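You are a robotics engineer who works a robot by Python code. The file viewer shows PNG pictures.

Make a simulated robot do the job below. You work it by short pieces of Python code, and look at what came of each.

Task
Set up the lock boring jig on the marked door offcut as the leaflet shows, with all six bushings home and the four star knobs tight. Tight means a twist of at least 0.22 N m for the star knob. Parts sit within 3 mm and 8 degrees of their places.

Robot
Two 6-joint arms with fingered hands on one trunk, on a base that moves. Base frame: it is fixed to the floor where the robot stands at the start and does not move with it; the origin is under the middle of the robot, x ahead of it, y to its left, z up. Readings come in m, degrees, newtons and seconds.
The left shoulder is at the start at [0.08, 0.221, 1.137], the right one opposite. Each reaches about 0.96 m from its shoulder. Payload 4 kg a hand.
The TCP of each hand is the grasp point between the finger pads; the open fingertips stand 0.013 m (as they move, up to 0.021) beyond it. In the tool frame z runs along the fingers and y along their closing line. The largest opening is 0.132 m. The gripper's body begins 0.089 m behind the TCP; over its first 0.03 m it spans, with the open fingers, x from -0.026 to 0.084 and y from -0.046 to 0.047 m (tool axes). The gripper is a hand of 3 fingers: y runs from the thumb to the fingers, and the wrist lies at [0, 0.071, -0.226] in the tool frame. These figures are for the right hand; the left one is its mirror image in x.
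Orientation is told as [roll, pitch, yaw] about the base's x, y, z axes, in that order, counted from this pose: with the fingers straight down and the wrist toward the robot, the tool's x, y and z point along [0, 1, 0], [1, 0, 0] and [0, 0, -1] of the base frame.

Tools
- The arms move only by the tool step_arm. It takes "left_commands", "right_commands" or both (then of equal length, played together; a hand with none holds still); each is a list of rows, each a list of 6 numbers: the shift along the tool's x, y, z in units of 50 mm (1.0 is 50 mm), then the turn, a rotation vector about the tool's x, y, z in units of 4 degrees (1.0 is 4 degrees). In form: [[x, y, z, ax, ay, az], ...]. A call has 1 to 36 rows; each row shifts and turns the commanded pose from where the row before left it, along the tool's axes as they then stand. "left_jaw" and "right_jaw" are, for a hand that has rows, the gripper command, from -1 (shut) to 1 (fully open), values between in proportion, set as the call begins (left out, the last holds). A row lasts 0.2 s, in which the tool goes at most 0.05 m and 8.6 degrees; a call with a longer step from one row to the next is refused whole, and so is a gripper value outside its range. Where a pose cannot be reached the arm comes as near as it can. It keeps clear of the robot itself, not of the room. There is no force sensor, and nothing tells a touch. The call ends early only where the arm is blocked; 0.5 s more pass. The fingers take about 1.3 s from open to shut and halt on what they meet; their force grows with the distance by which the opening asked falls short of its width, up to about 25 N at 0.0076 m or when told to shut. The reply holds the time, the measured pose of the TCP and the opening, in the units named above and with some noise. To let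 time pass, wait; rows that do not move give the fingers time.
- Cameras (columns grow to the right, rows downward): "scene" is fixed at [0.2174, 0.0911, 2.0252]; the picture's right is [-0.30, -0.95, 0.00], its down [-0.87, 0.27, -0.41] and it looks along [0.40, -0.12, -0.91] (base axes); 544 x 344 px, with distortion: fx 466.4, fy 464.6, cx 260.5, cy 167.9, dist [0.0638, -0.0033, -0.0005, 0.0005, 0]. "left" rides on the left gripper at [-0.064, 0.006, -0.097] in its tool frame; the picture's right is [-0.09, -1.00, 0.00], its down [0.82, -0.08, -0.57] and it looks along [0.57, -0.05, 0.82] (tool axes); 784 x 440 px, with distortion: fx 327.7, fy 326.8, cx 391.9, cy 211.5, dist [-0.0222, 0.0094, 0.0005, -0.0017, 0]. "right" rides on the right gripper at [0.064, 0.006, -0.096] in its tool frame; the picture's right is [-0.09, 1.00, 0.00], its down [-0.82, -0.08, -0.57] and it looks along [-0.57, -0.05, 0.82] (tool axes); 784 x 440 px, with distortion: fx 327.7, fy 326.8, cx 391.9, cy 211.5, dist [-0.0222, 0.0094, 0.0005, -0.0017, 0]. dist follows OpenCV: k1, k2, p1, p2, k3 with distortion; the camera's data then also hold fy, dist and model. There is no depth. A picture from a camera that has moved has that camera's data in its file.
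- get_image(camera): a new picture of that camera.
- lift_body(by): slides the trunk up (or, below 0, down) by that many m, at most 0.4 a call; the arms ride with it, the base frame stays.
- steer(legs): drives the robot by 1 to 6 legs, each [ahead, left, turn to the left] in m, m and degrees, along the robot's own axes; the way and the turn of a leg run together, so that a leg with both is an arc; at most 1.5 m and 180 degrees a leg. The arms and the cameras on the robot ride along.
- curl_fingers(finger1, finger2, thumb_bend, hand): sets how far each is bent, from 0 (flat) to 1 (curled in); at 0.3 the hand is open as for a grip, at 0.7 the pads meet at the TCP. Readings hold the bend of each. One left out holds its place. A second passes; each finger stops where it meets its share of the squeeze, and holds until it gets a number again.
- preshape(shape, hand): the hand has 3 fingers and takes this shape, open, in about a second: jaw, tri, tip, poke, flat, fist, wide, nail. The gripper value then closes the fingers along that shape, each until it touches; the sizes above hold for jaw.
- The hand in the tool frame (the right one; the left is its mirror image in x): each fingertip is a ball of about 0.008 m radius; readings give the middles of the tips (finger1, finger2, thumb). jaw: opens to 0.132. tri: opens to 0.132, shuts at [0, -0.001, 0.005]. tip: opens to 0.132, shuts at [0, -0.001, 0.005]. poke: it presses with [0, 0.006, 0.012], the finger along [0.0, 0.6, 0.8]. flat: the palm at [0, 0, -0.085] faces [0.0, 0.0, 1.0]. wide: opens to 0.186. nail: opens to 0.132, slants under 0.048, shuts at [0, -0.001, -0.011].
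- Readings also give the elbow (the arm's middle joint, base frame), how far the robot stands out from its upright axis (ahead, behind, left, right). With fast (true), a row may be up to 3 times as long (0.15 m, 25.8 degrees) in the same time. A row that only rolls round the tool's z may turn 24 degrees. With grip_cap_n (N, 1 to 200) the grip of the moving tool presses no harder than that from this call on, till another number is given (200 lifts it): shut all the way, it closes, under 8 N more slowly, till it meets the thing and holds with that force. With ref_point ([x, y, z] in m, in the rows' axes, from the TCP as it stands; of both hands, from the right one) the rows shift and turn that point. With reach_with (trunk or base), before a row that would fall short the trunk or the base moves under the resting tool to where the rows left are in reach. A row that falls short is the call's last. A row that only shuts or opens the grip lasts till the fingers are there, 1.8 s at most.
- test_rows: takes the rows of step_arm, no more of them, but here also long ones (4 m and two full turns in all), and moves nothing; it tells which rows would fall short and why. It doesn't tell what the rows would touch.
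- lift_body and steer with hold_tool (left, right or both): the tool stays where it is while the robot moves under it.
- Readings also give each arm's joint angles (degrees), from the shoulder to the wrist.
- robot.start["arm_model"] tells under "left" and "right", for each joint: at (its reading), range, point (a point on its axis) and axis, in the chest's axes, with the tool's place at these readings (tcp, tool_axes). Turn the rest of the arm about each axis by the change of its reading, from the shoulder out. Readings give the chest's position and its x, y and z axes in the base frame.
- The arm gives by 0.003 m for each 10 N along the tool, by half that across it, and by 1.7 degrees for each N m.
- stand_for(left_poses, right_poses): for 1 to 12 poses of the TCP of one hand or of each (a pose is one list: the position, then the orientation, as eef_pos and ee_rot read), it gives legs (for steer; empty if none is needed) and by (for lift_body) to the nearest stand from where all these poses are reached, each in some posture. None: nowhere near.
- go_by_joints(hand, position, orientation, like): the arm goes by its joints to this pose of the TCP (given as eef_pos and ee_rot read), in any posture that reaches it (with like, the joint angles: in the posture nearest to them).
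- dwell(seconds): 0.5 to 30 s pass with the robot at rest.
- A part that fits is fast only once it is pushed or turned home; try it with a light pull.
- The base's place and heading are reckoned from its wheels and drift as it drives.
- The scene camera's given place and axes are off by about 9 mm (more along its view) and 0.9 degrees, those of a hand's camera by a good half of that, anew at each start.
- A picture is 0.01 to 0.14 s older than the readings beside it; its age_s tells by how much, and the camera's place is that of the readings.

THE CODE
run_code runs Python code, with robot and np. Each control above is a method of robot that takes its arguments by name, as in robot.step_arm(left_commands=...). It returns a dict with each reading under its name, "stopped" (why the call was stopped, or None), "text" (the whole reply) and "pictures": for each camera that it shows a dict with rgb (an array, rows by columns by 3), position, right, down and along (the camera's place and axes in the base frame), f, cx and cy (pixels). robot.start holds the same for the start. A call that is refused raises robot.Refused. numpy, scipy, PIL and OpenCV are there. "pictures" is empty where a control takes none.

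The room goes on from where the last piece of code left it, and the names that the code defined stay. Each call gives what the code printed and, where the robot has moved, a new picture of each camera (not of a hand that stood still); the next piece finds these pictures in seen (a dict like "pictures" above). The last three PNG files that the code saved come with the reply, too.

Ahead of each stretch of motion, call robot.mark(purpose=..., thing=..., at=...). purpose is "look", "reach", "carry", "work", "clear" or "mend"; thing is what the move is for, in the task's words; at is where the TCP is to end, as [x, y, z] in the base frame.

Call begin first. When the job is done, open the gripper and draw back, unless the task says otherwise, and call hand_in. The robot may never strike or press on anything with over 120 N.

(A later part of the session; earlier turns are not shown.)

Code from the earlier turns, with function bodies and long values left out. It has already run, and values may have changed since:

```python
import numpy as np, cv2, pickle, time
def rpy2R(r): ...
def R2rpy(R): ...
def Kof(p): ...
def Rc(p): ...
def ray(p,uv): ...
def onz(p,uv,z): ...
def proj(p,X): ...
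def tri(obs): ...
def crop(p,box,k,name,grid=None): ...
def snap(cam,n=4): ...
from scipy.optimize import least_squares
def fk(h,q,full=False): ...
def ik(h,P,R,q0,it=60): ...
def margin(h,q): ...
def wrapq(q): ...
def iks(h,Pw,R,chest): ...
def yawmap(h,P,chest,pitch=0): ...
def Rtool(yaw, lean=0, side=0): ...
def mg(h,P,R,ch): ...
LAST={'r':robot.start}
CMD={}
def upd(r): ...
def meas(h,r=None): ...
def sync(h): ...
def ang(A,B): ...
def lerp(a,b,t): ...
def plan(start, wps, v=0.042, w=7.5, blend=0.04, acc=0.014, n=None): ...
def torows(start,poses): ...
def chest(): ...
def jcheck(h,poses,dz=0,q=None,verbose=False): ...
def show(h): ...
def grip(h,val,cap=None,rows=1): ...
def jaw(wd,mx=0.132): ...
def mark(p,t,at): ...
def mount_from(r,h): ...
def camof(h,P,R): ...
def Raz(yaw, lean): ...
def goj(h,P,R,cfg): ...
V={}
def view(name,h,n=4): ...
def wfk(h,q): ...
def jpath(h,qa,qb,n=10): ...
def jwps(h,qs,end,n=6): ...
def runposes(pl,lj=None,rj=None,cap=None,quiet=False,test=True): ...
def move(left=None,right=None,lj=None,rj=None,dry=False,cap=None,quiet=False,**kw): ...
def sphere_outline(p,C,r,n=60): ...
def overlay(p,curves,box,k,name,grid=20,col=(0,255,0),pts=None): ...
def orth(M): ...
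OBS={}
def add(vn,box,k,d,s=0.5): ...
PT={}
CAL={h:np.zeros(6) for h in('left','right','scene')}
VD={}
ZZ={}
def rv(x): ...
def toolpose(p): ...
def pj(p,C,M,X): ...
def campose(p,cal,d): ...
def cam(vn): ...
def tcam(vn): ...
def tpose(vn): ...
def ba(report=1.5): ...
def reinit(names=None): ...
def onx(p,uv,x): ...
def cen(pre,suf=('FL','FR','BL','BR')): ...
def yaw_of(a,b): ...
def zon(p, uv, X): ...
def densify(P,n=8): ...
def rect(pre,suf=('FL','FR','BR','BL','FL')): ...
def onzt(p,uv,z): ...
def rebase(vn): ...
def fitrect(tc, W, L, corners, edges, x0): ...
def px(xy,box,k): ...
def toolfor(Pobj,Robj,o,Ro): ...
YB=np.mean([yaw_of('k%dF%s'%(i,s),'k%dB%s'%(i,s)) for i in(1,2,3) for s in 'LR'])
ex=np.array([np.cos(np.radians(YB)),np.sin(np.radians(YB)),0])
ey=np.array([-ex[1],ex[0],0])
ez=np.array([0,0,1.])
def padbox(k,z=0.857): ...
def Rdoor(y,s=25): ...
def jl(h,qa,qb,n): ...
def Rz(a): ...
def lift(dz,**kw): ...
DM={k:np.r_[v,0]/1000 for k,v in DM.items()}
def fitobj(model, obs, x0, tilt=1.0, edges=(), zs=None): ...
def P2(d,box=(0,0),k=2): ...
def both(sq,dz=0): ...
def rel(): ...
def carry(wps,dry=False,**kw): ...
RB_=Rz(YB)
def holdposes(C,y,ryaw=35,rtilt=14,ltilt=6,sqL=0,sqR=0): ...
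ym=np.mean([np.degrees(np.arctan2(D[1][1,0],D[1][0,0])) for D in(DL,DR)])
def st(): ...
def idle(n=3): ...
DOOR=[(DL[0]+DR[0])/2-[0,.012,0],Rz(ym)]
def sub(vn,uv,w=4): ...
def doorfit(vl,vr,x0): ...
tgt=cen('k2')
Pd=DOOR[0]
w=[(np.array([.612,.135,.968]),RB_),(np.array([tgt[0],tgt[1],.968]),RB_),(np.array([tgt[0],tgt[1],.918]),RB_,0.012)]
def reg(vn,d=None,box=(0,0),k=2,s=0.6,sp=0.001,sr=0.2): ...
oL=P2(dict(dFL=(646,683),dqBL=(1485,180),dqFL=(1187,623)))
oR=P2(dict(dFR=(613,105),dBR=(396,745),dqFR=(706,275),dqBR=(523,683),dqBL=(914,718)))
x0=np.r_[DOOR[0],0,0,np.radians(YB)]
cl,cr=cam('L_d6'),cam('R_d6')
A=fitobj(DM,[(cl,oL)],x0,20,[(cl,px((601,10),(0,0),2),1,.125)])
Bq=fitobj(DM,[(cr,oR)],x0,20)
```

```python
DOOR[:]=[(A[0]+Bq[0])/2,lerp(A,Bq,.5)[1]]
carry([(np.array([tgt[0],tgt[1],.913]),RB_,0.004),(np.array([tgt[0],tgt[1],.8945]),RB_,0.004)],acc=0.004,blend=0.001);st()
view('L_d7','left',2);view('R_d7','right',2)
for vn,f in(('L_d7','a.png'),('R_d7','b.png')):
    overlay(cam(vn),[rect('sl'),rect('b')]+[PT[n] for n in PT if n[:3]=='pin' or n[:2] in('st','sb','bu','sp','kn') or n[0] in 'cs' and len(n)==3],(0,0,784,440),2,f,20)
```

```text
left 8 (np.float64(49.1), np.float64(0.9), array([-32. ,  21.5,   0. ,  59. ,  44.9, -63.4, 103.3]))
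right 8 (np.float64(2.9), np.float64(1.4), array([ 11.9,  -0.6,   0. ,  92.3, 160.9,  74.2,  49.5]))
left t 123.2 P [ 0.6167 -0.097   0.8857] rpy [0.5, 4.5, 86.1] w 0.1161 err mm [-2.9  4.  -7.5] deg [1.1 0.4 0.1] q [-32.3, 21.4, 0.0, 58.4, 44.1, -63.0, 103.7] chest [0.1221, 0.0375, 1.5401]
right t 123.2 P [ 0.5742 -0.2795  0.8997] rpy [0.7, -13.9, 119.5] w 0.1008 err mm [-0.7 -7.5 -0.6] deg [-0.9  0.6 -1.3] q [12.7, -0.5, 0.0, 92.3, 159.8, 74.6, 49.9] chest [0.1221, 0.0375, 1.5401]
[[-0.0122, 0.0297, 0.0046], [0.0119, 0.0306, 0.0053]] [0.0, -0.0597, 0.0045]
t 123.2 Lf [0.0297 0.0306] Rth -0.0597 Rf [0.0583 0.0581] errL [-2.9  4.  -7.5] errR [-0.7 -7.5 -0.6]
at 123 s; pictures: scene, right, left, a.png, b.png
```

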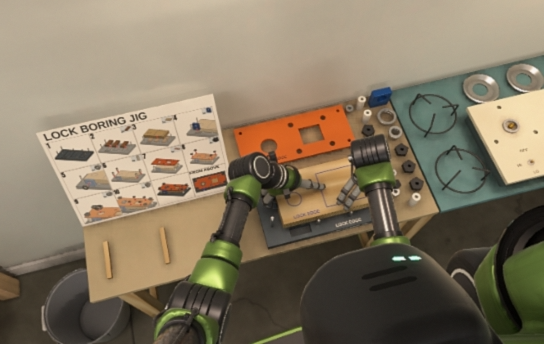

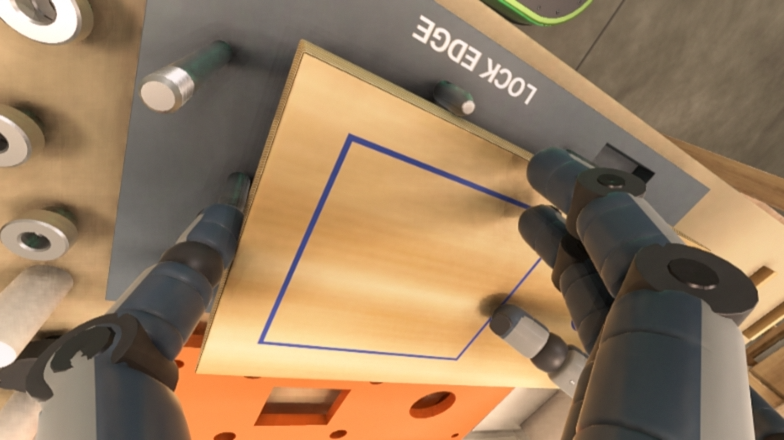

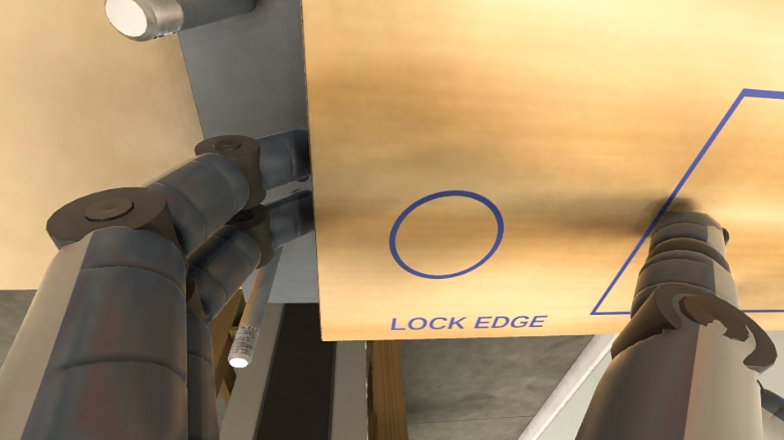

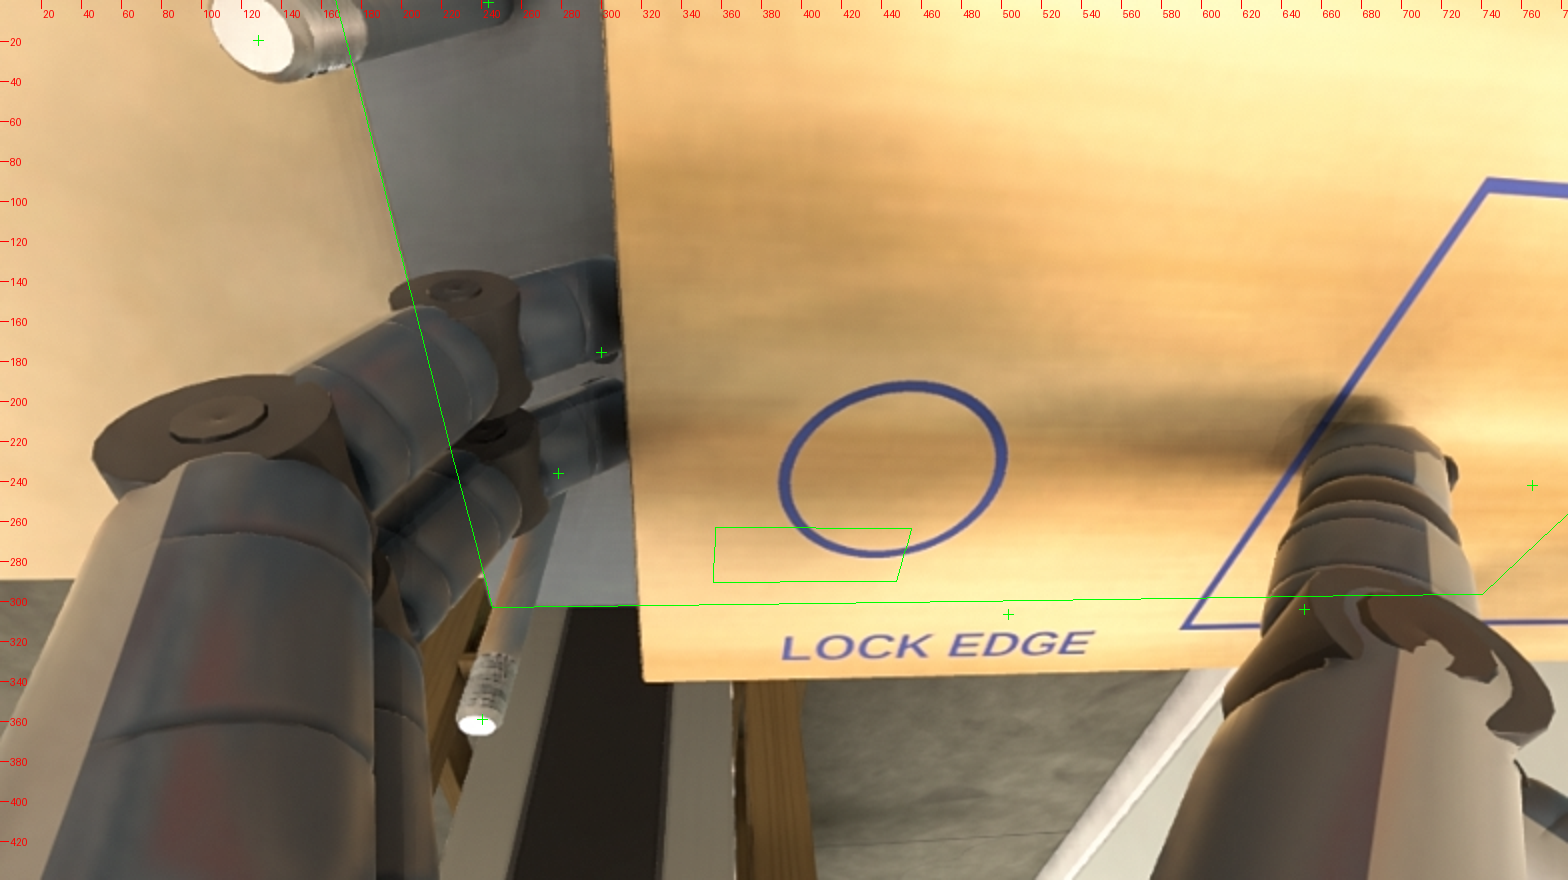

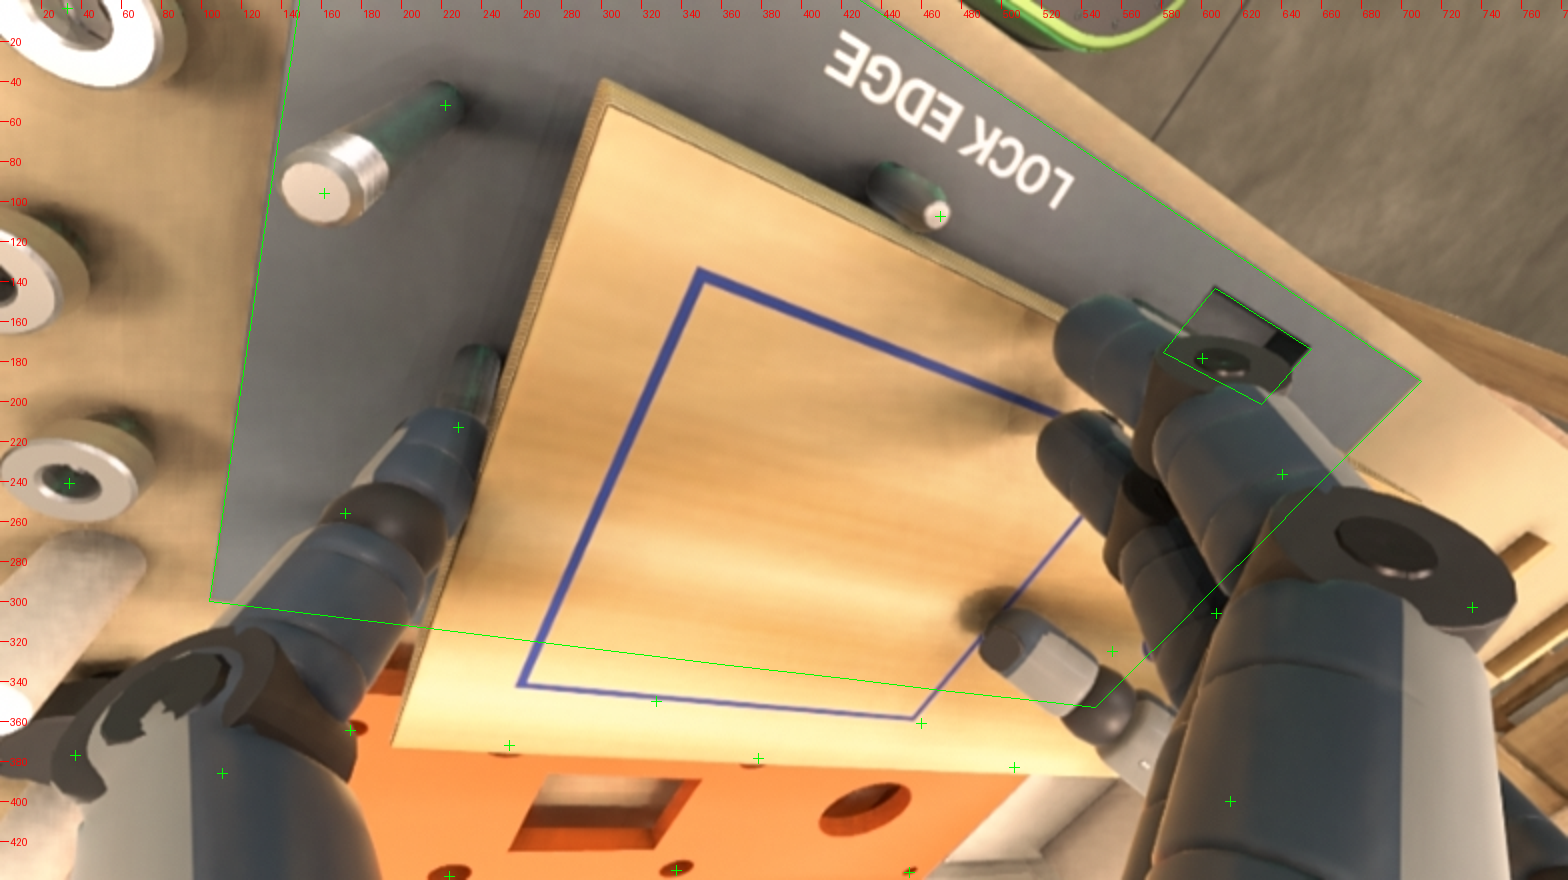

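```python
carry([(np.array([tgt[0],tgt[1],.890]),RB_,0.003)],acc=0.004);st()
mark('clear','door offcut',CMD['left'][0]+[0,0,.08])
pl={h:[CMD[h]]*2+plan(CMD[h],[(CMD[h][0]+[0,0,.075],CMD[h][1])],v=0.03) for h in('left','right')}
runposes(pl,lj=1,rj=1);print(LAST['r']['left_shape'])
view('L_d8','left');view('R_d8','right')
def doorbox(z=0.890): return densify([tgt*[1,1,0]+[0,0,z]+RB_@DM[n] for n in('dFL','dFR','dBR','dBL','dFL')]),densify([tgt*[1,1,0]+[0,0,z]+RB_@DM[n] for n in('dqFL','dqFR','dqBR','dqBL','dqFL')])
for vn,f in(('L_d8','a.png'),('R_d8','b.png')):
    overlay(cam(vn),[rect('sl'),rect('b'),*doorbox()]+[PT[n] for n in PT if n[:3]=='pin' or n[:2] in('st','sb','bu','sp','kn') or n[0] in 'cs' and len(n)==3],(0,0,784,440),2,f,20)
```

```text
left 2 (np.float64(51.9), np.float64(0.9), array([-32. ,  21.8,   0. ,  57.8,  45.2, -62.7, 102.5]))
right 2 (np.float64(3.2), np.float64(1.0), array([ 11.9,  -0.5,   0. ,  91.5, 160.8,  73.5,  49.7]))
left t 124.0 P [ 0.6174 -0.0958  0.884 ] rpy [0.4, 4.7, 86.2] w 0.1161 err mm [-2.2  5.2 -4.7] deg [0.9 0.4 0.2] q [-32.2, 21.7, 0.0, 57.1, 44.5, -62.4, 102.9] chest [0.1206, 0.0383, 1.5409]
right t 124.0 P [ 0.5745 -0.2802  0.8973] rpy [0.4, -13.6, 119.5] w 0.1004 err mm [-0.4 -8.2  1.5] deg [-1.   0.2 -1.4] q [12.6, -0.5, 0.0, 91.7, 159.6, 73.9, 50.3] chest [0.1206, 0.0383, 1.5409]
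[[-0.0122, 0.0297, 0.0046], [0.0119, 0.0306, 0.0053]] [0.0, -0.0597, 0.0045]
t 124.0 Lf [0.0297 0.0306] Rth -0.0597 Rf [0.0583 0.0581] errL [-2.2  5.2 -4.7] errR [-0.4 -8.2  1.5]
left t 128.0 P [ 0.6177 -0.1015  0.961 ] rpy [0.1, 5.1, 86.2] w 0.186 err mm [-1.9 -0.5 -2.7] deg [0.4 0.1 0.2] q [-32.4, 19.4, 0.0, 73.7, 40.8, -72.6, 113.1] chest [0.1206, 0.0386, 1.5408]
right t 128.0 P [ 0.5733 -0.2726  0.9724] rpy [0.0, -14.4, 120.8] w 0.1309 err mm [-1.6 -0.6  1.6] deg [-0.1  0.3 -0.2] q [12.1, -0.6, 0.0, 104.1, 161.4, 85.5, 45.6] chest [0.1206, 0.0386, 1.5408]
wide
at 128 s; pictures: scene, right, left, a.png, b.png
```

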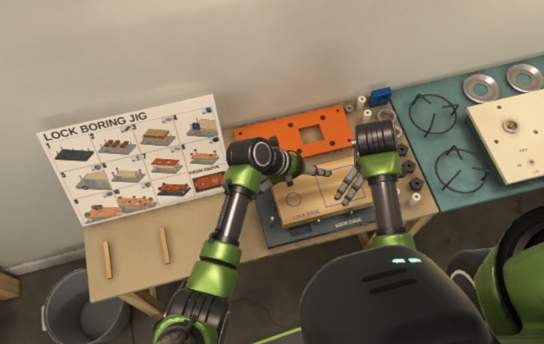

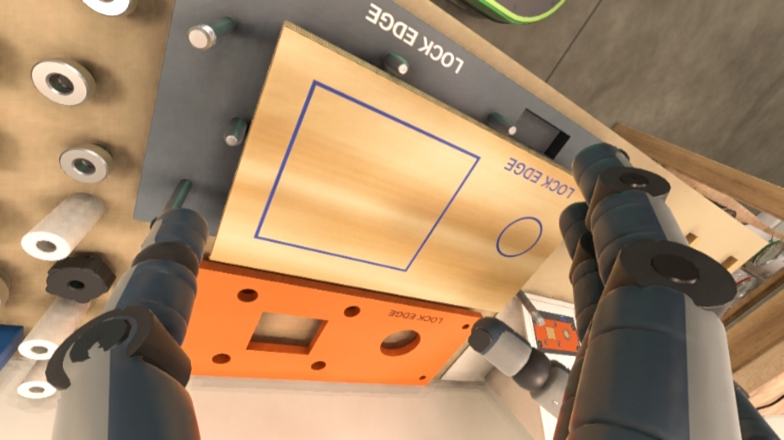

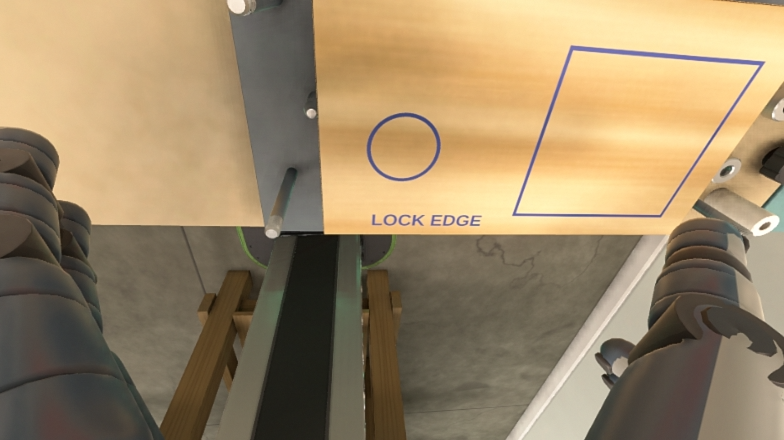

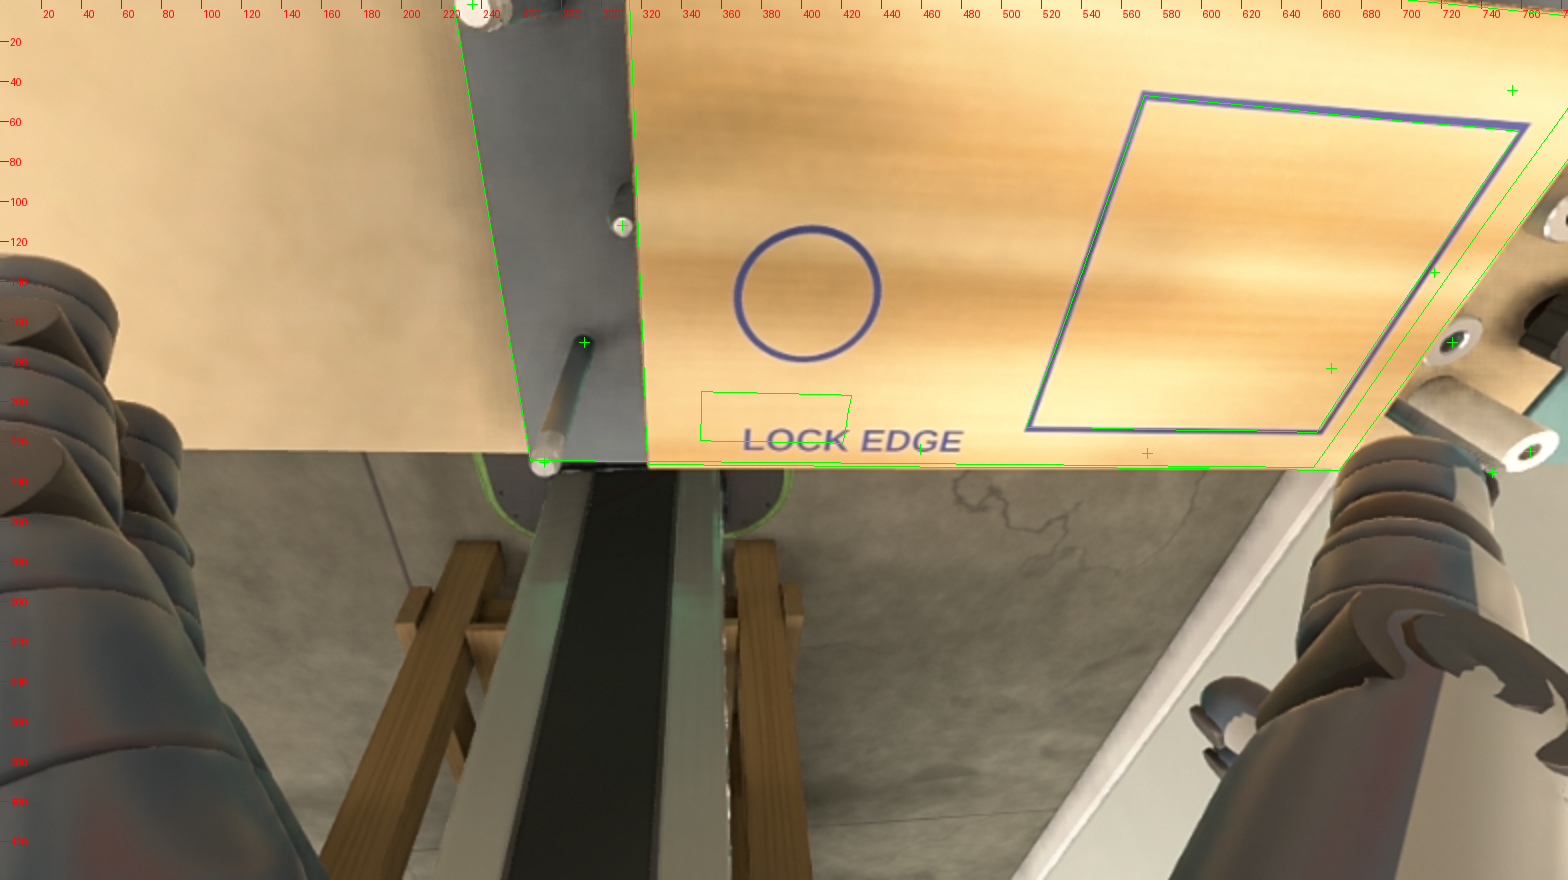

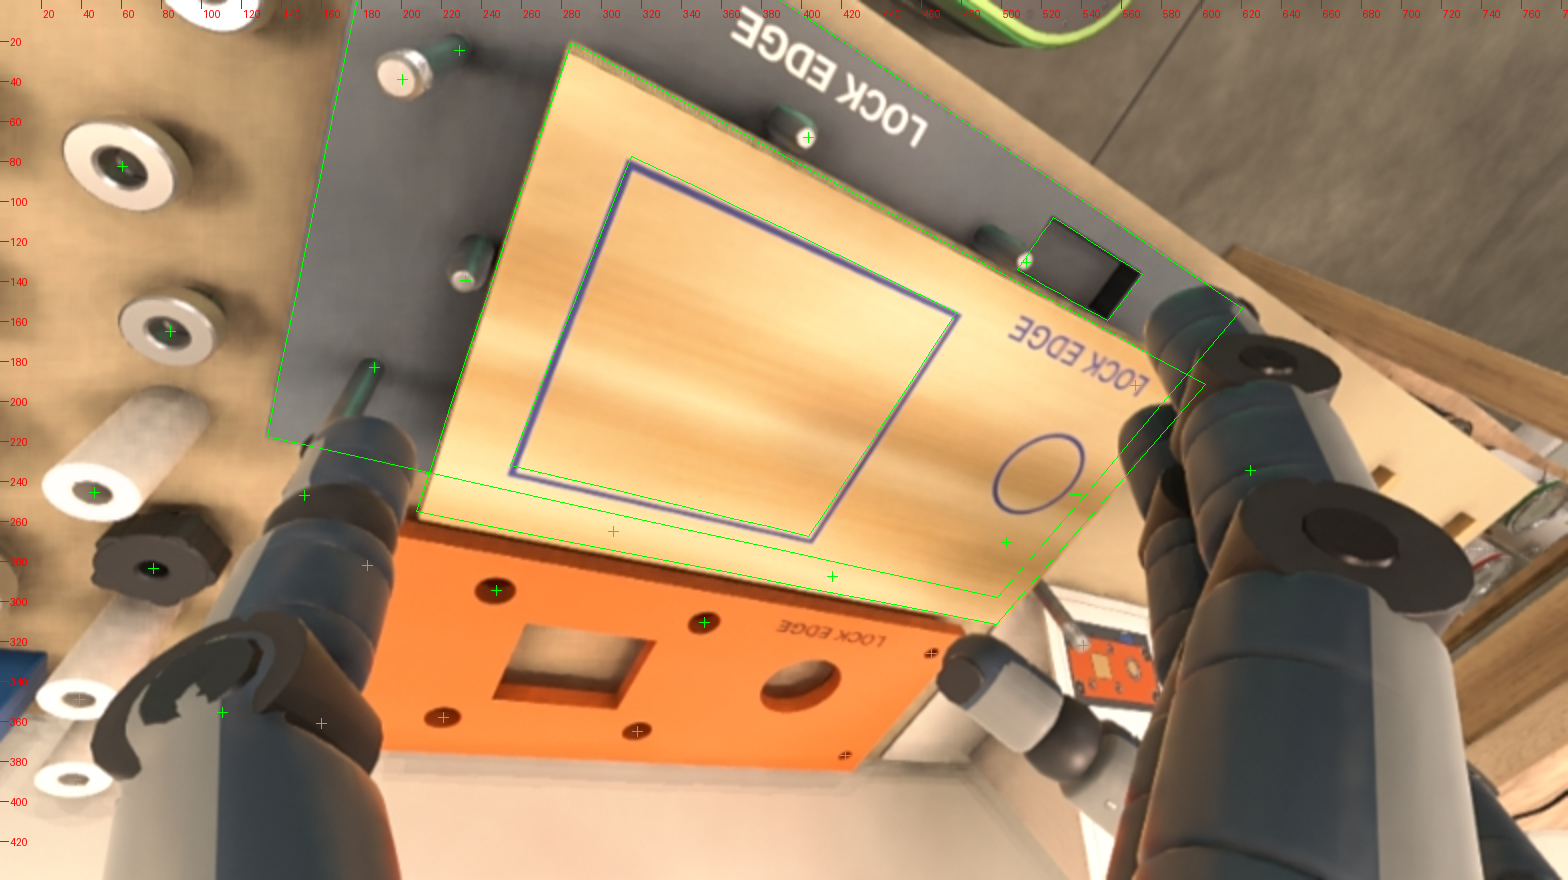

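```python
reg('R_d8',dict(stFR=(397,77),pinR=(462,281),pinFR=(805,138),pinFL=(1024,261),slFR=(1053,218),slFL=(1141,274),slBL=(1107,320),bBR=(268,437),bu2=(121,168),bu3=(167,333),sp2=(92,492),sp3=(76,700),sp4=(72,780),kn4=(152,568),sFR=(495,590),sFL=(704,623),sBR=(443,717),sBL=(636,731),cFL=(931,653),cBL=(845,755)))
fitobj(DM,[(cam('R_d8'),P2(dict(dqFR=(631,165),dqBR=(513,473),dqFL=(956,316),dqBL=(811,540),dBR=(420,520))))],np.r_[tgt[:2],.89,0,0,np.radians(YB)],10)
crop(V['R_high'],(340,0,540,250),6,'a.png',10)
crop(V['R_parts'],(350,180,510,340),8,'b.png',10)
```

```text
reg R_d8 [-0.1  0.9  0.1] [-0.04  0.04 -0.05] {'bBR': [-1.5, -0.2]}
obj [ 0.6113 -0.1943  0.8905] [-0.21 -0.23 -3.  ] max res 0.3
at 128 s; pictures: a.png, b.png
```

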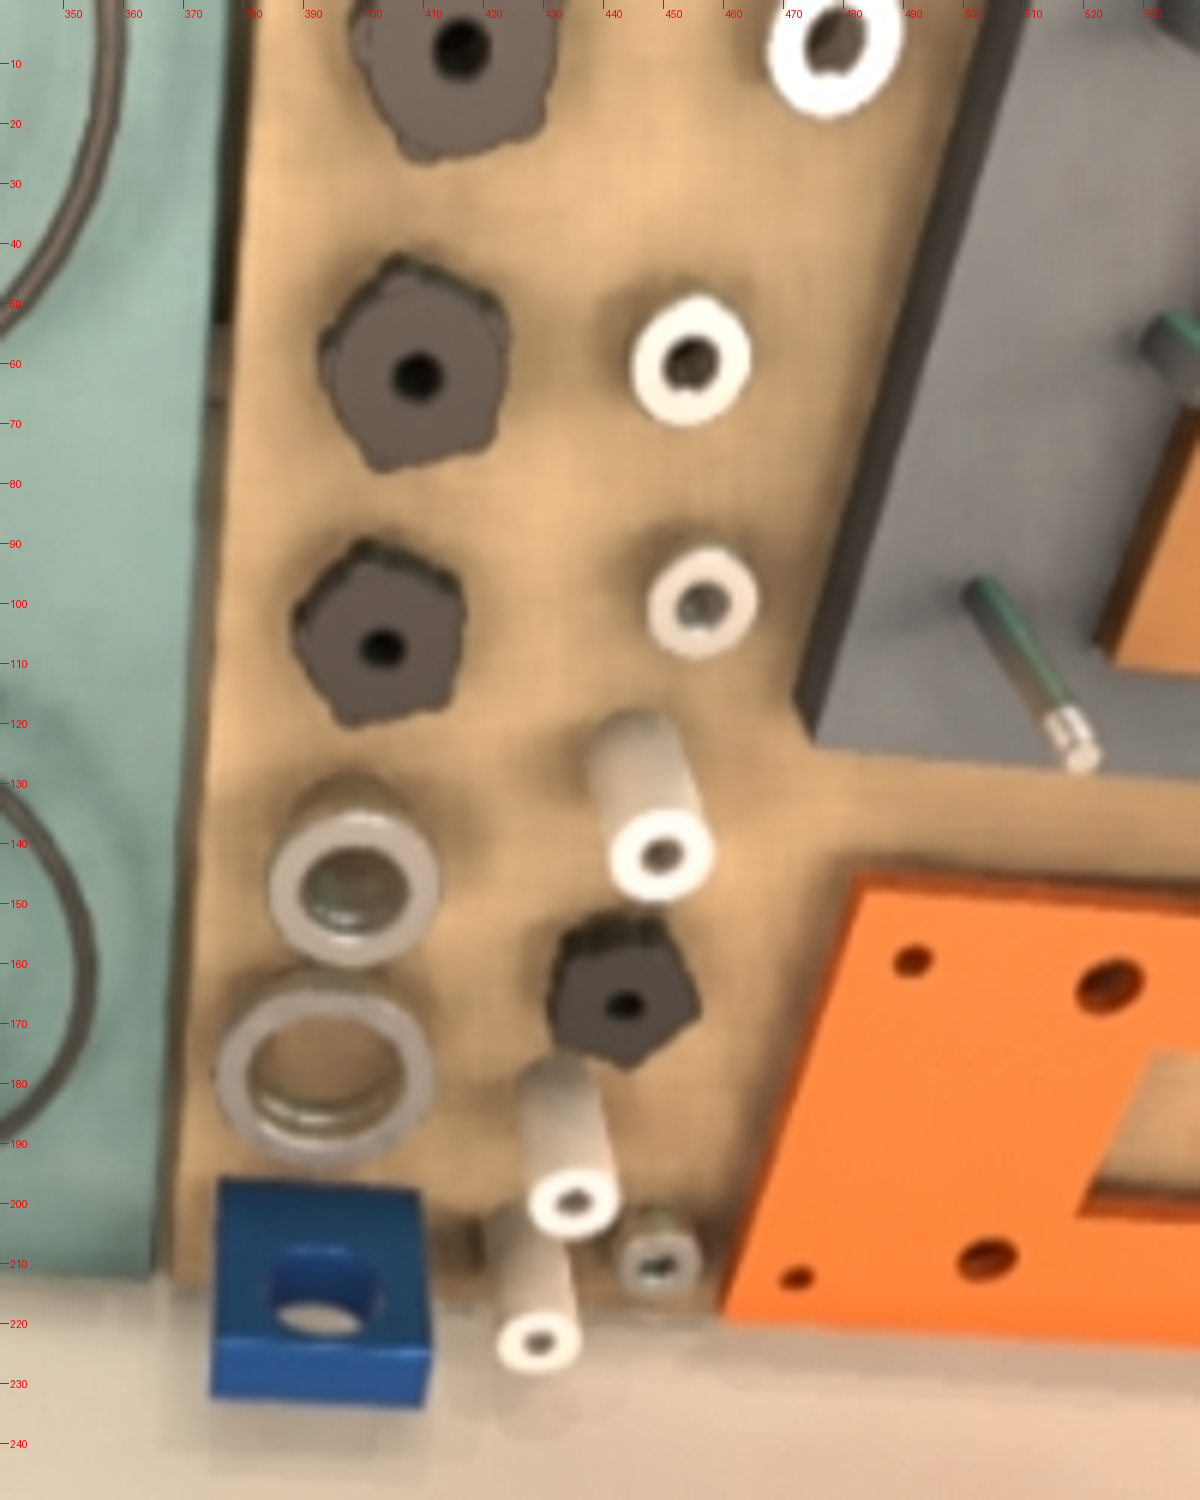

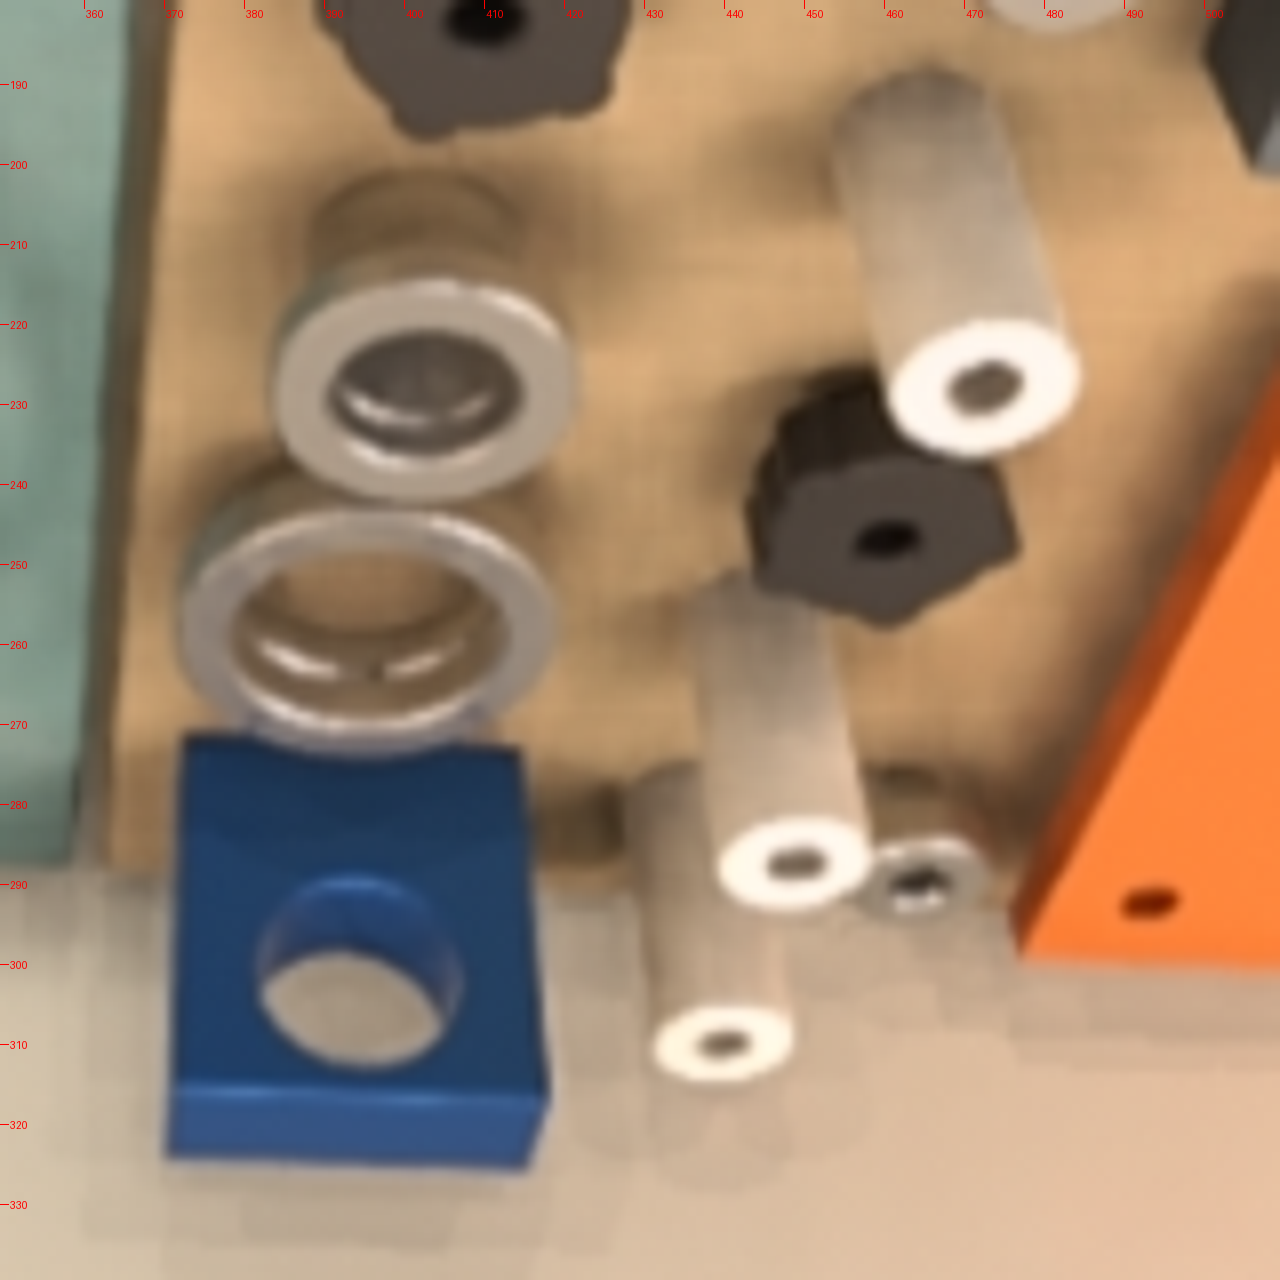

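```python
add('R_high',(340,0),6,dict(kn1=(461,49),kn2=(418,377),kn3=(383,649),kn4=(625,1005),bu1=(835,42),bu2=(692,364),bu3=(703,604),bu4=(658,1266),sp2=(662,856),sp3=(574,1201),sp4=(540,1343),eb=(354,889),big=(325,1076),bBR=(816,744),bBRb=(793,696),stBR=(1082,757),sbBR=(982,594),oFR=(864,888),oBR=(721,1318),cFR=(913,961),cBR=(798,1278),sFR=(1110,987),sBR=(988,1260),qBR=(1076,1217),qFR=(1150,1050),blFRb=(219,1178),blFLb=(419,1191),blFR=(212,1338),blFL=(434,1350),blBR=(209,1397),blBL=(422,1410)),0.4)
add('R_parts',(350,180),8,dict(blFR=(170,1088),blFL=(550,1099),blBR=(165,1157),blBL=(528,1170)),0.4)
ba(1.5)
for n in sorted(PT):
    if n[:2] in('bl','sp','bu','kn','eb','bi','sl','st'): print(n,PT[n])
ch_,cp_=cam('R_high'),cam('R_parts')
print('bench back',onz(ch_,px([(172,1283),(600,1305)],(340,0),6),ZZ['bench']),onz(cp_,px([(110,872),(590,895)],(350,180),8),ZZ['bench']))
def diam(c_,a,b,z,box,k): X=onz(c_,px([a,b],box,k),z);return round(np.linalg.norm(X[0]-X[1])*1000,1)
B=(340,0)
print('eb',diam(ch_,(268,889),(440,889),PT['eb'][2],B,6),'big',diam(ch_,(215,1076),(436,1076),PT['big'][2],B,6),'sp',diam(ch_,(609,856),(715,856),ZZ['sp'],B,6),diam(ch_,(640,856),(684,856),ZZ['sp'],B,6),'bu',diam(ch_,(632,364),(751,364),ZZ['bu'],B,6))
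def onplane(c_,uv,X0,n):
    d=ray(c_,uv);o=c_['position'];return (o+d*(((X0-o)@n)/(d@n))[:,None]).squeeze()
H=onplane(cp_,px([(255,972),(464,976),(355,875),(362,1068)],(350,180),8),PT['blFR'],ex);print(H,H[:,2]-ZZ['bench'])
```

```text
cost 123.4 n 706
left [ 5.  -0.9  1.3] [ 0.24 -0.65 -0.14] sd [0.4 0.4 0.5] [0.07 0.11 0.07]
right [3.6 4.7 4.5] [-0.03 -0.24  0.16] sd [0.4 0.4 0.5] [0.06 0.08 0.07]
scene [-5.5 -1.6 21.8] [ 0.58 -0.25 -0.56] sd [3.8 3.6 2.3] [0.16 0.18 0.07]
  L_d2 [-1.1 -0.  -0. ] [ 0.04 -0.03  0.06]
  L_d6 [ 0.3 -0.6 -0.7] [-0.02 -0.02  0.01]
  L_door [-0.1 -1.8 -0.1] [-0.07  0.02 -0.04]
  L_k1 [-0.2  0.2 -0.4] [ 0.05 -0.04  0.01]
  L_k1in [ 0.3 -0.3  0.1] [-0.04 -0.   -0.01]
  L_k2 [ 0.5 -0.2 -0.3] [ 0.06 -0.03 -0.06]
  L_k3 [ 0.2 -0.4  0. ] [0.03 0.04 0.04]
  L_p1 [0.1 0.5 0.1] [ 0.04 -0.02  0.01]
  L_p2 [0.  0.2 0.3] [-0.01  0.02 -0.03]
  L_p3 [-0.   0.  -0.1] [-0.04 -0.    0.01]
  L_pads [-0.6  0.   0.7] [-0.16 -0.02 -0.04]
  L_up3 [ 0.4  0.  -0.1] [ 0.01 -0.02  0.06]
  R_base [-0.1  0.5 -0.5] [-0.04  0.    0.04]
  R_d2 [ 0.2 -0.4  0.4] [-0.05  0.   -0.04]
  R_d6 [0.1 0.6 0.2] [-0.08 -0.05 -0.03]
  R_d8 [-0.1  0.4 -0. ] [ 0.01  0.04 -0.02]
  R_high [-0.2  0.2  0.5] [ 0.05 -0.08 -0.  ]
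  R_k3 [-0.5  0.1 -0.2] [0.07 0.04 0.07]
  R_parts [ 0.3 -0.4 -0.3] [-0.02 -0.08 -0.02]
  S [-0. -0.  0.] [-0. -0. -0.]
  leaf [0.1 0.5 0.4] [0.08 0.08 0.03]
{'base': 0.8448, 'bench': 0.8217, 'pad': 0.8397, 'pin': 0.8725, 'stud': 0.9131, 'orange': 0.8423, 'door': 0.8674, 'bu': 0.8394, 'sp': 0.8674, 'kn': 0.842, 'bl': 0.8844}
  res L_up3 k1FR [-2.4 -0.5]
  res L_up3 k2FL [-1.4  0.7]
  res L_up3 k2FR [ 1.6 -0.2]
  tip left [-1.  -1.8]  tip left [-1.1 -0.4]  tip left [1.  1.1]  tip right [-1.1 -4.7]  tip right [-2.9  0.3]  tip right [-2.1  1. ]
big [ 0.7881 -0.4778  0.8372]
blBL [ 0.8591 -0.4505  0.8844]
blBR [ 0.8554 -0.5054  0.8844]
blFL [ 0.8378 -0.4493  0.8844]
blFLb [ 0.8378 -0.4493  0.8217]
blFR [ 0.8351 -0.5046  0.8844]
blFRb [ 0.8351 -0.5046  0.8217]
bu1 [ 0.5579 -0.3994  0.8394]
bu2 [ 0.6127 -0.4153  0.8394]
bu3 [ 0.6606 -0.4047  0.8394]
bu4 [ 0.8486 -0.384   0.8394]
eb [ 0.7266 -0.4742  0.8477]
kn1 [ 0.5614 -0.4642  0.842 ]
kn2 [ 0.6163 -0.4677  0.8421]
kn3 [ 0.6714 -0.4708  0.842 ]
kn4 [ 0.7606 -0.4069  0.842 ]
slBL [ 0.5459 -0.0836  0.8447]
slBR [ 0.5424 -0.1408  0.8448]
slFL [ 0.523  -0.082   0.8447]
slFR [ 0.5194 -0.1392  0.8449]
sp1 [ 0.5192 -0.4342  0.8674]
sp2 [ 0.7041 -0.4106  0.8673]
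sp3 [ 0.8022 -0.4166  0.8674]
sp4 [ 0.8513 -0.4194  0.8674]
stBL [ 0.6712 -0.0493  0.913 ]
stBR [ 0.6535 -0.3491  0.9129]
stFL [ 0.5678 -0.0436  0.9131]
stFR [ 0.5498 -0.3429  0.9133]
bench back [[ 0.8752 -0.5174  0.8217]
 [ 0.8811 -0.3933  0.8217]] [[ 0.8746 -0.5166  0.8217]
 [ 0.8802 -0.4328  0.8217]]
eb 38.8 big 55.4 sp 22.6 9.4 bu 22.9
[[ 0.8358 -0.4925  0.8649]
 [ 0.8377 -0.4607  0.8641]
 [ 0.8367 -0.477   0.8469]
 [ 0.8367 -0.4767  0.8802]] [0.0432 0.0424 0.0253 0.0585]
at 128 s; pictures: none, as the robot has not moved
```

```python
rebase('R_d8');sync('left')
bl=cen('bl');yb=np.mean([yaw_of('blFR','blFL'),yaw_of('blBR','blBL')])-90;print(bl,yb)
LB=35
RBk=Rz(yb)@Rtool(90,LB)
gB=bl+[0,0,-0.0095]-RBk[:,2]*0.0045
hov=gB-RBk[:,2]*0.04+[0,0,.012]
c=chest()[0]-[0,0,.09]
sl=cen('sl');print(mg('right',gB,RBk,c),mg('right',[sl[0],sl[1],.885],RBk,c),mg('right',[sl[0],sl[1],.96],RBk,c))
mark('reach','blue edge block',gB)
move(right=[(np.array([.66,-.40,1.02]),lerp(CMD['right'],(0,RBk),.7)[1]),(hov+[0,0,.09],RBk)],left=[(np.array([.60,.13,1.07]),Rtool(118))],rj=jaw(0.066),lj=jaw(0.12,0.186),blend=0.08)
lift(-0.09)
view('R_bl','right')
def box3(C,R,L,W,H):
    T=[C+R@[sx*L/2,sy*W/2,0] for sx,sy in((1,1),(1,-1),(-1,-1),(-1,1),(1,1))]
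    return [densify(T),densify([T[2],T[2]-R[:,2]*H,T[3]-R[:,2]*H,T[3]])]
overlay(cam('R_bl'),box3(bl,Rz(yb),.0208,.0552,.0627)+[PT[n] for n in PT if n[:2] in('bu','sp','kn','eb','bi')],(0,0,784,440),2,'a.png',20)
```

```text
[ 0.8468 -0.4774  0.8844] -3.2931005357780236
([25, 46], [[23, 32, 49, 138, 44, 105], [23, 32, 49, -42, -44, -75]]) ([18, 18], [[-36, -19, 113, 129, 96, 137], [-36, -19, 113, -51, -96, -43]]) ([11, 11], [[-36, -18, 125, 127, 104, 127], [-36, -18, 125, -53, -104, -53]])
left t 130.9 P [0.6019 0.1317 1.0698] rpy [0.1, 0.2, 117.8] w 0.1216 err mm [ 1.9  1.7 -0.2] deg [-0.2 -0.  -0.2] q [-10.0, 2.5, 0.0, 115.7, 30.7, -90.7, 135.9] chest [0.1207, 0.0388, 1.5408]
right t 130.9 P [ 0.8211 -0.476   1.0125] rpy [-35.1, -0.2, 86.9] w 0.0657 err mm [-0.3 -0.  -0.9] deg [ 0.2 -0.1  0.2] q [23.6, 25.8, 0.0, 67.1, 145.9, 52.7, 93.9] chest [0.1207, 0.0388, 1.5408]
left t 132.6 P [0.6011 0.1322 0.9811] rpy [0.1, 0.2, 117.7] w 0.1216 err mm [1.1 2.2 2.1] deg [-0.2 -0.  -0.3] q [-10.0, 2.5, 0.0, 115.8, 30.8, -90.8, 135.9] chest [0.1211, 0.0387, 1.4498]
right t 132.6 P [ 0.8202 -0.4762  0.9232] rpy [-35.1, -0.2, 86.9] w 0.0657 err mm [-1.2 -0.2  0.8] deg [ 0.2 -0.1  0.2] q [23.6, 25.8, 0.0, 67.1, 145.9, 52.8, 93.8] chest [0.1211, 0.0387, 1.4498]
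at 133 s; pictures: scene, right, left, a.png
```

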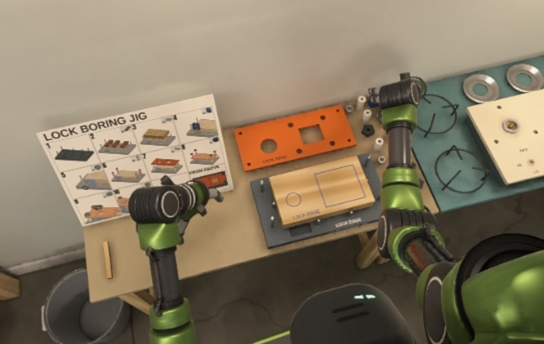

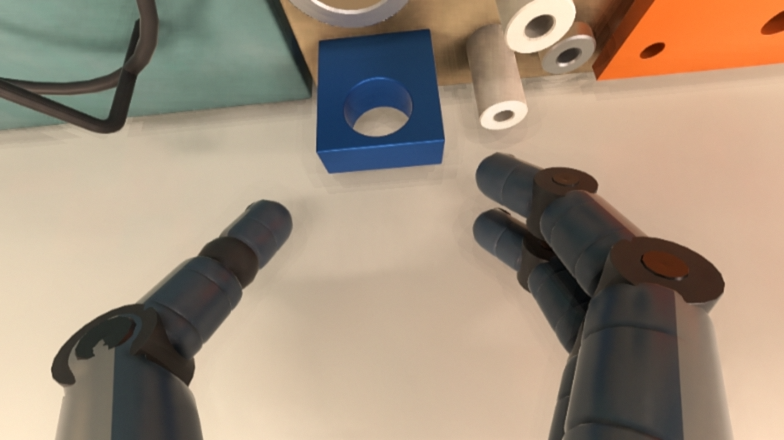

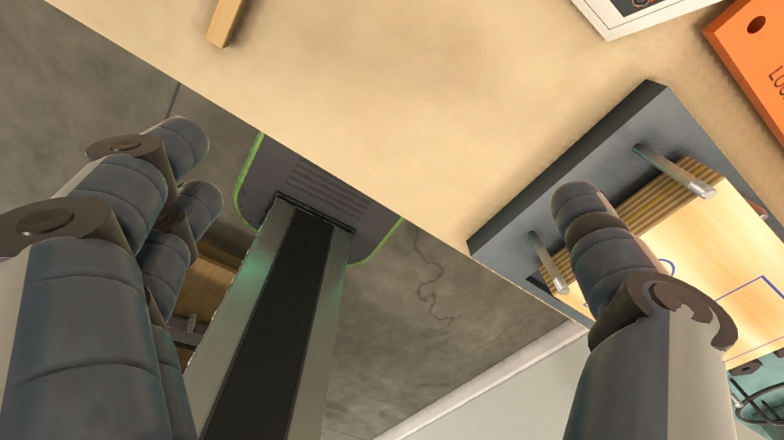

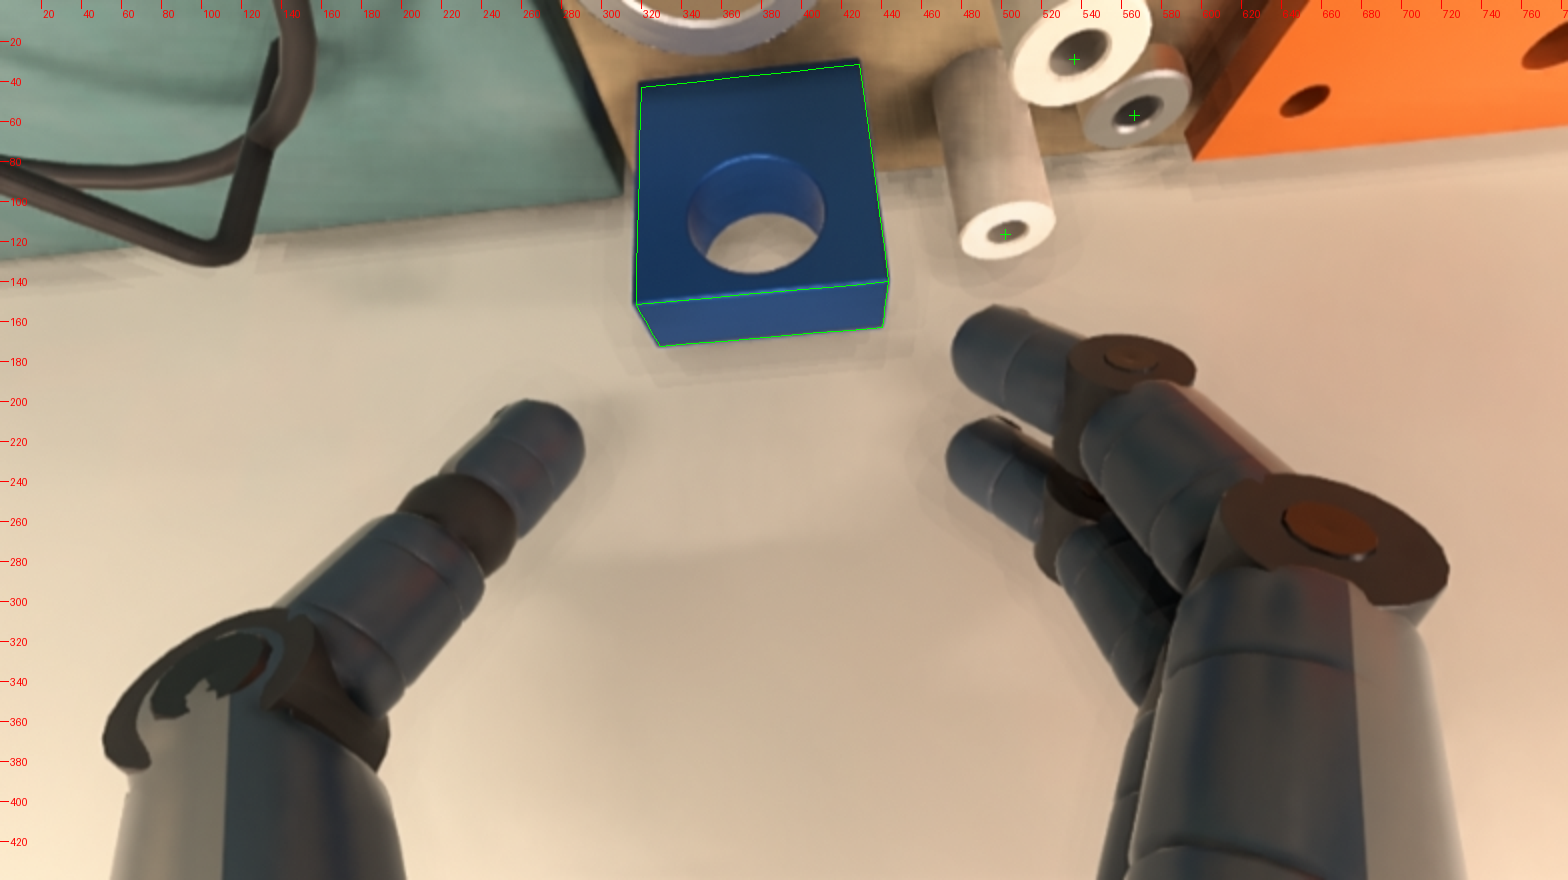

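```python
add('R_bl',(0,0),2,dict(blFRb=(638,82),blFLb=(861,58),blFR=(633,304),blFL=(890,281),blBR=(657,348),blBL=(883,328),sp4=(1007,231),sp3=(1080,51),bu4=(1137,111),cBR=(1305,101),oBR=(1194,161)),0.5)
ba(1.5)
rebase('R_bl')
bl=cen('bl');yb=np.mean([yaw_of('blFR','blFL'),yaw_of('blBR','blBL')])-90;print(bl,yb,[PT[n] for n in('sp3','sp4','bu4')])
RBk=Rz(yb)@Rtool(90,LB)
gB=bl+[-0.0005,0,-0.0105]-RBk[:,2]*0.0045
move(right=[(gB+[-.006,0,.022],RBk,0.015),(gB,RBk,0.008)],rj=jaw(0.062),blend=0.008)
grip('right',-1,cap=15);show('right');view('R_blg','right')
```

```text
cost 131.9 n 728
left [ 5.2 -0.9  1.5] [ 0.25 -0.64 -0.11] sd [0.4 0.4 0.5] [0.07 0.11 0.07]
right [3.7 4.9 4.9] [-0.03 -0.25  0.18] sd [0.4 0.4 0.5] [0.06 0.08 0.07]
scene [-4.9 -1.2 21.2] [ 0.57 -0.23 -0.6 ] sd [3.7 3.6 2.3] [0.16 0.18 0.07]
  L_d2 [-1.1  0.   0. ] [ 0.05 -0.03  0.07]
  L_d6 [ 0.3 -0.5 -0.7] [-0.02 -0.02  0.01]
  L_door [-0.  -1.8 -0.1] [-0.07  0.02 -0.04]
  L_k1 [-0.2  0.3 -0.4] [ 0.05 -0.03  0.  ]
  L_k1in [ 0.3 -0.3  0.1] [-0.04  0.   -0.01]
  L_k2 [ 0.4 -0.1 -0.3] [ 0.06 -0.03 -0.06]
  L_k3 [ 0.  -0.3  0. ] [0.03 0.05 0.04]
  L_p1 [0.2 0.5 0.1] [ 0.04 -0.02  0.  ]
  L_p2 [0.1 0.2 0.3] [-0.01  0.02 -0.03]
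  L_p3 [ 0.   0.  -0.1] [-0.04 -0.    0.01]
  L_pads [-0.5 -0.   0.7] [-0.16 -0.03 -0.04]
  L_up3 [ 0.4  0.  -0.1] [ 0.01 -0.02  0.06]
  R_base [-0.3  0.5 -0.3] [-0.07 -0.01  0.02]
  R_bl [ 1.  -0.  -0.4] [ 0.03 -0.03  0.01]
  R_d2 [ 0.2 -0.4  0.5] [-0.04  0.01 -0.04]
  R_d6 [0.1 0.5 0.3] [-0.07 -0.04 -0.03]
  R_d8 [-0.1  0.4  0. ] [ 0.02  0.06 -0.02]
  R_high [-0.3  0.3  0.4] [ 0.06 -0.05  0.01]
  R_k3 [-0.6  0.2 -0.1] [0.07 0.05 0.08]
  R_parts [ 0.1 -0.2 -0.3] [-0.03 -0.09 -0.  ]
  S [ 0. -0. -0.] [-0. -0. -0.]
  leaf [0.1 0.3 0.5] [0.05 0.07 0.01]
{'base': 0.8447, 'bench': 0.8216, 'pad': 0.8396, 'pin': 0.8724, 'stud': 0.9129, 'orange': 0.8423, 'door': 0.8672, 'bu': 0.8394, 'sp': 0.8674, 'kn': 0.8421, 'bl': 0.8848}
  res L_up3 k1FR [-2.4 -0.5]
  res L_up3 k2FL [-1.4  0.7]
  res L_up3 k2FR [ 1.6 -0.2]
  tip left [-1.2 -2.1]  tip left [-1.2 -0.5]  tip left [1.4 0.8]  tip right [-1.3 -4. ]  tip right [-3.2  1. ]  tip right [-3.   1.9]
[ 0.8459 -0.4771  0.8848] -3.36320513760424 [array([ 0.801 , -0.4163,  0.8675]), array([ 0.8502, -0.4192,  0.8674]), array([ 0.8479, -0.3838,  0.8394])]
right t 134.6 P [ 0.8412 -0.4762  0.8773] rpy [-35.1, -0.2, 86.9] w 0.0616 err mm [-1.6  0.8 -0.7] deg [ 0.2 -0.1  0.3] q [22.8, 31.2, 0.0, 50.8, 139.5, 44.5, 103.5] chest [0.1215, 0.0386, 1.4498]
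grip right 0.0515 [0.55, 0.55, 0.54] [[0.0114, 0.0324, 0.0058], [-0.0118, 0.033, 0.0049], [0.0002, -0.0342, 0.0044]]
right t 136.0 P [ 0.8418 -0.4775  0.8763] rpy [-35.1, -0.2, 86.9] w 0.0515 err mm [-1.  -0.5 -1.7] deg [ 0.2 -0.1  0.3] q [22.8, 31.2, 0.0, 50.9, 139.6, 44.5, 103.4] chest [0.1215, 0.0385, 1.4498]
at 136 s; pictures: scene, right
```

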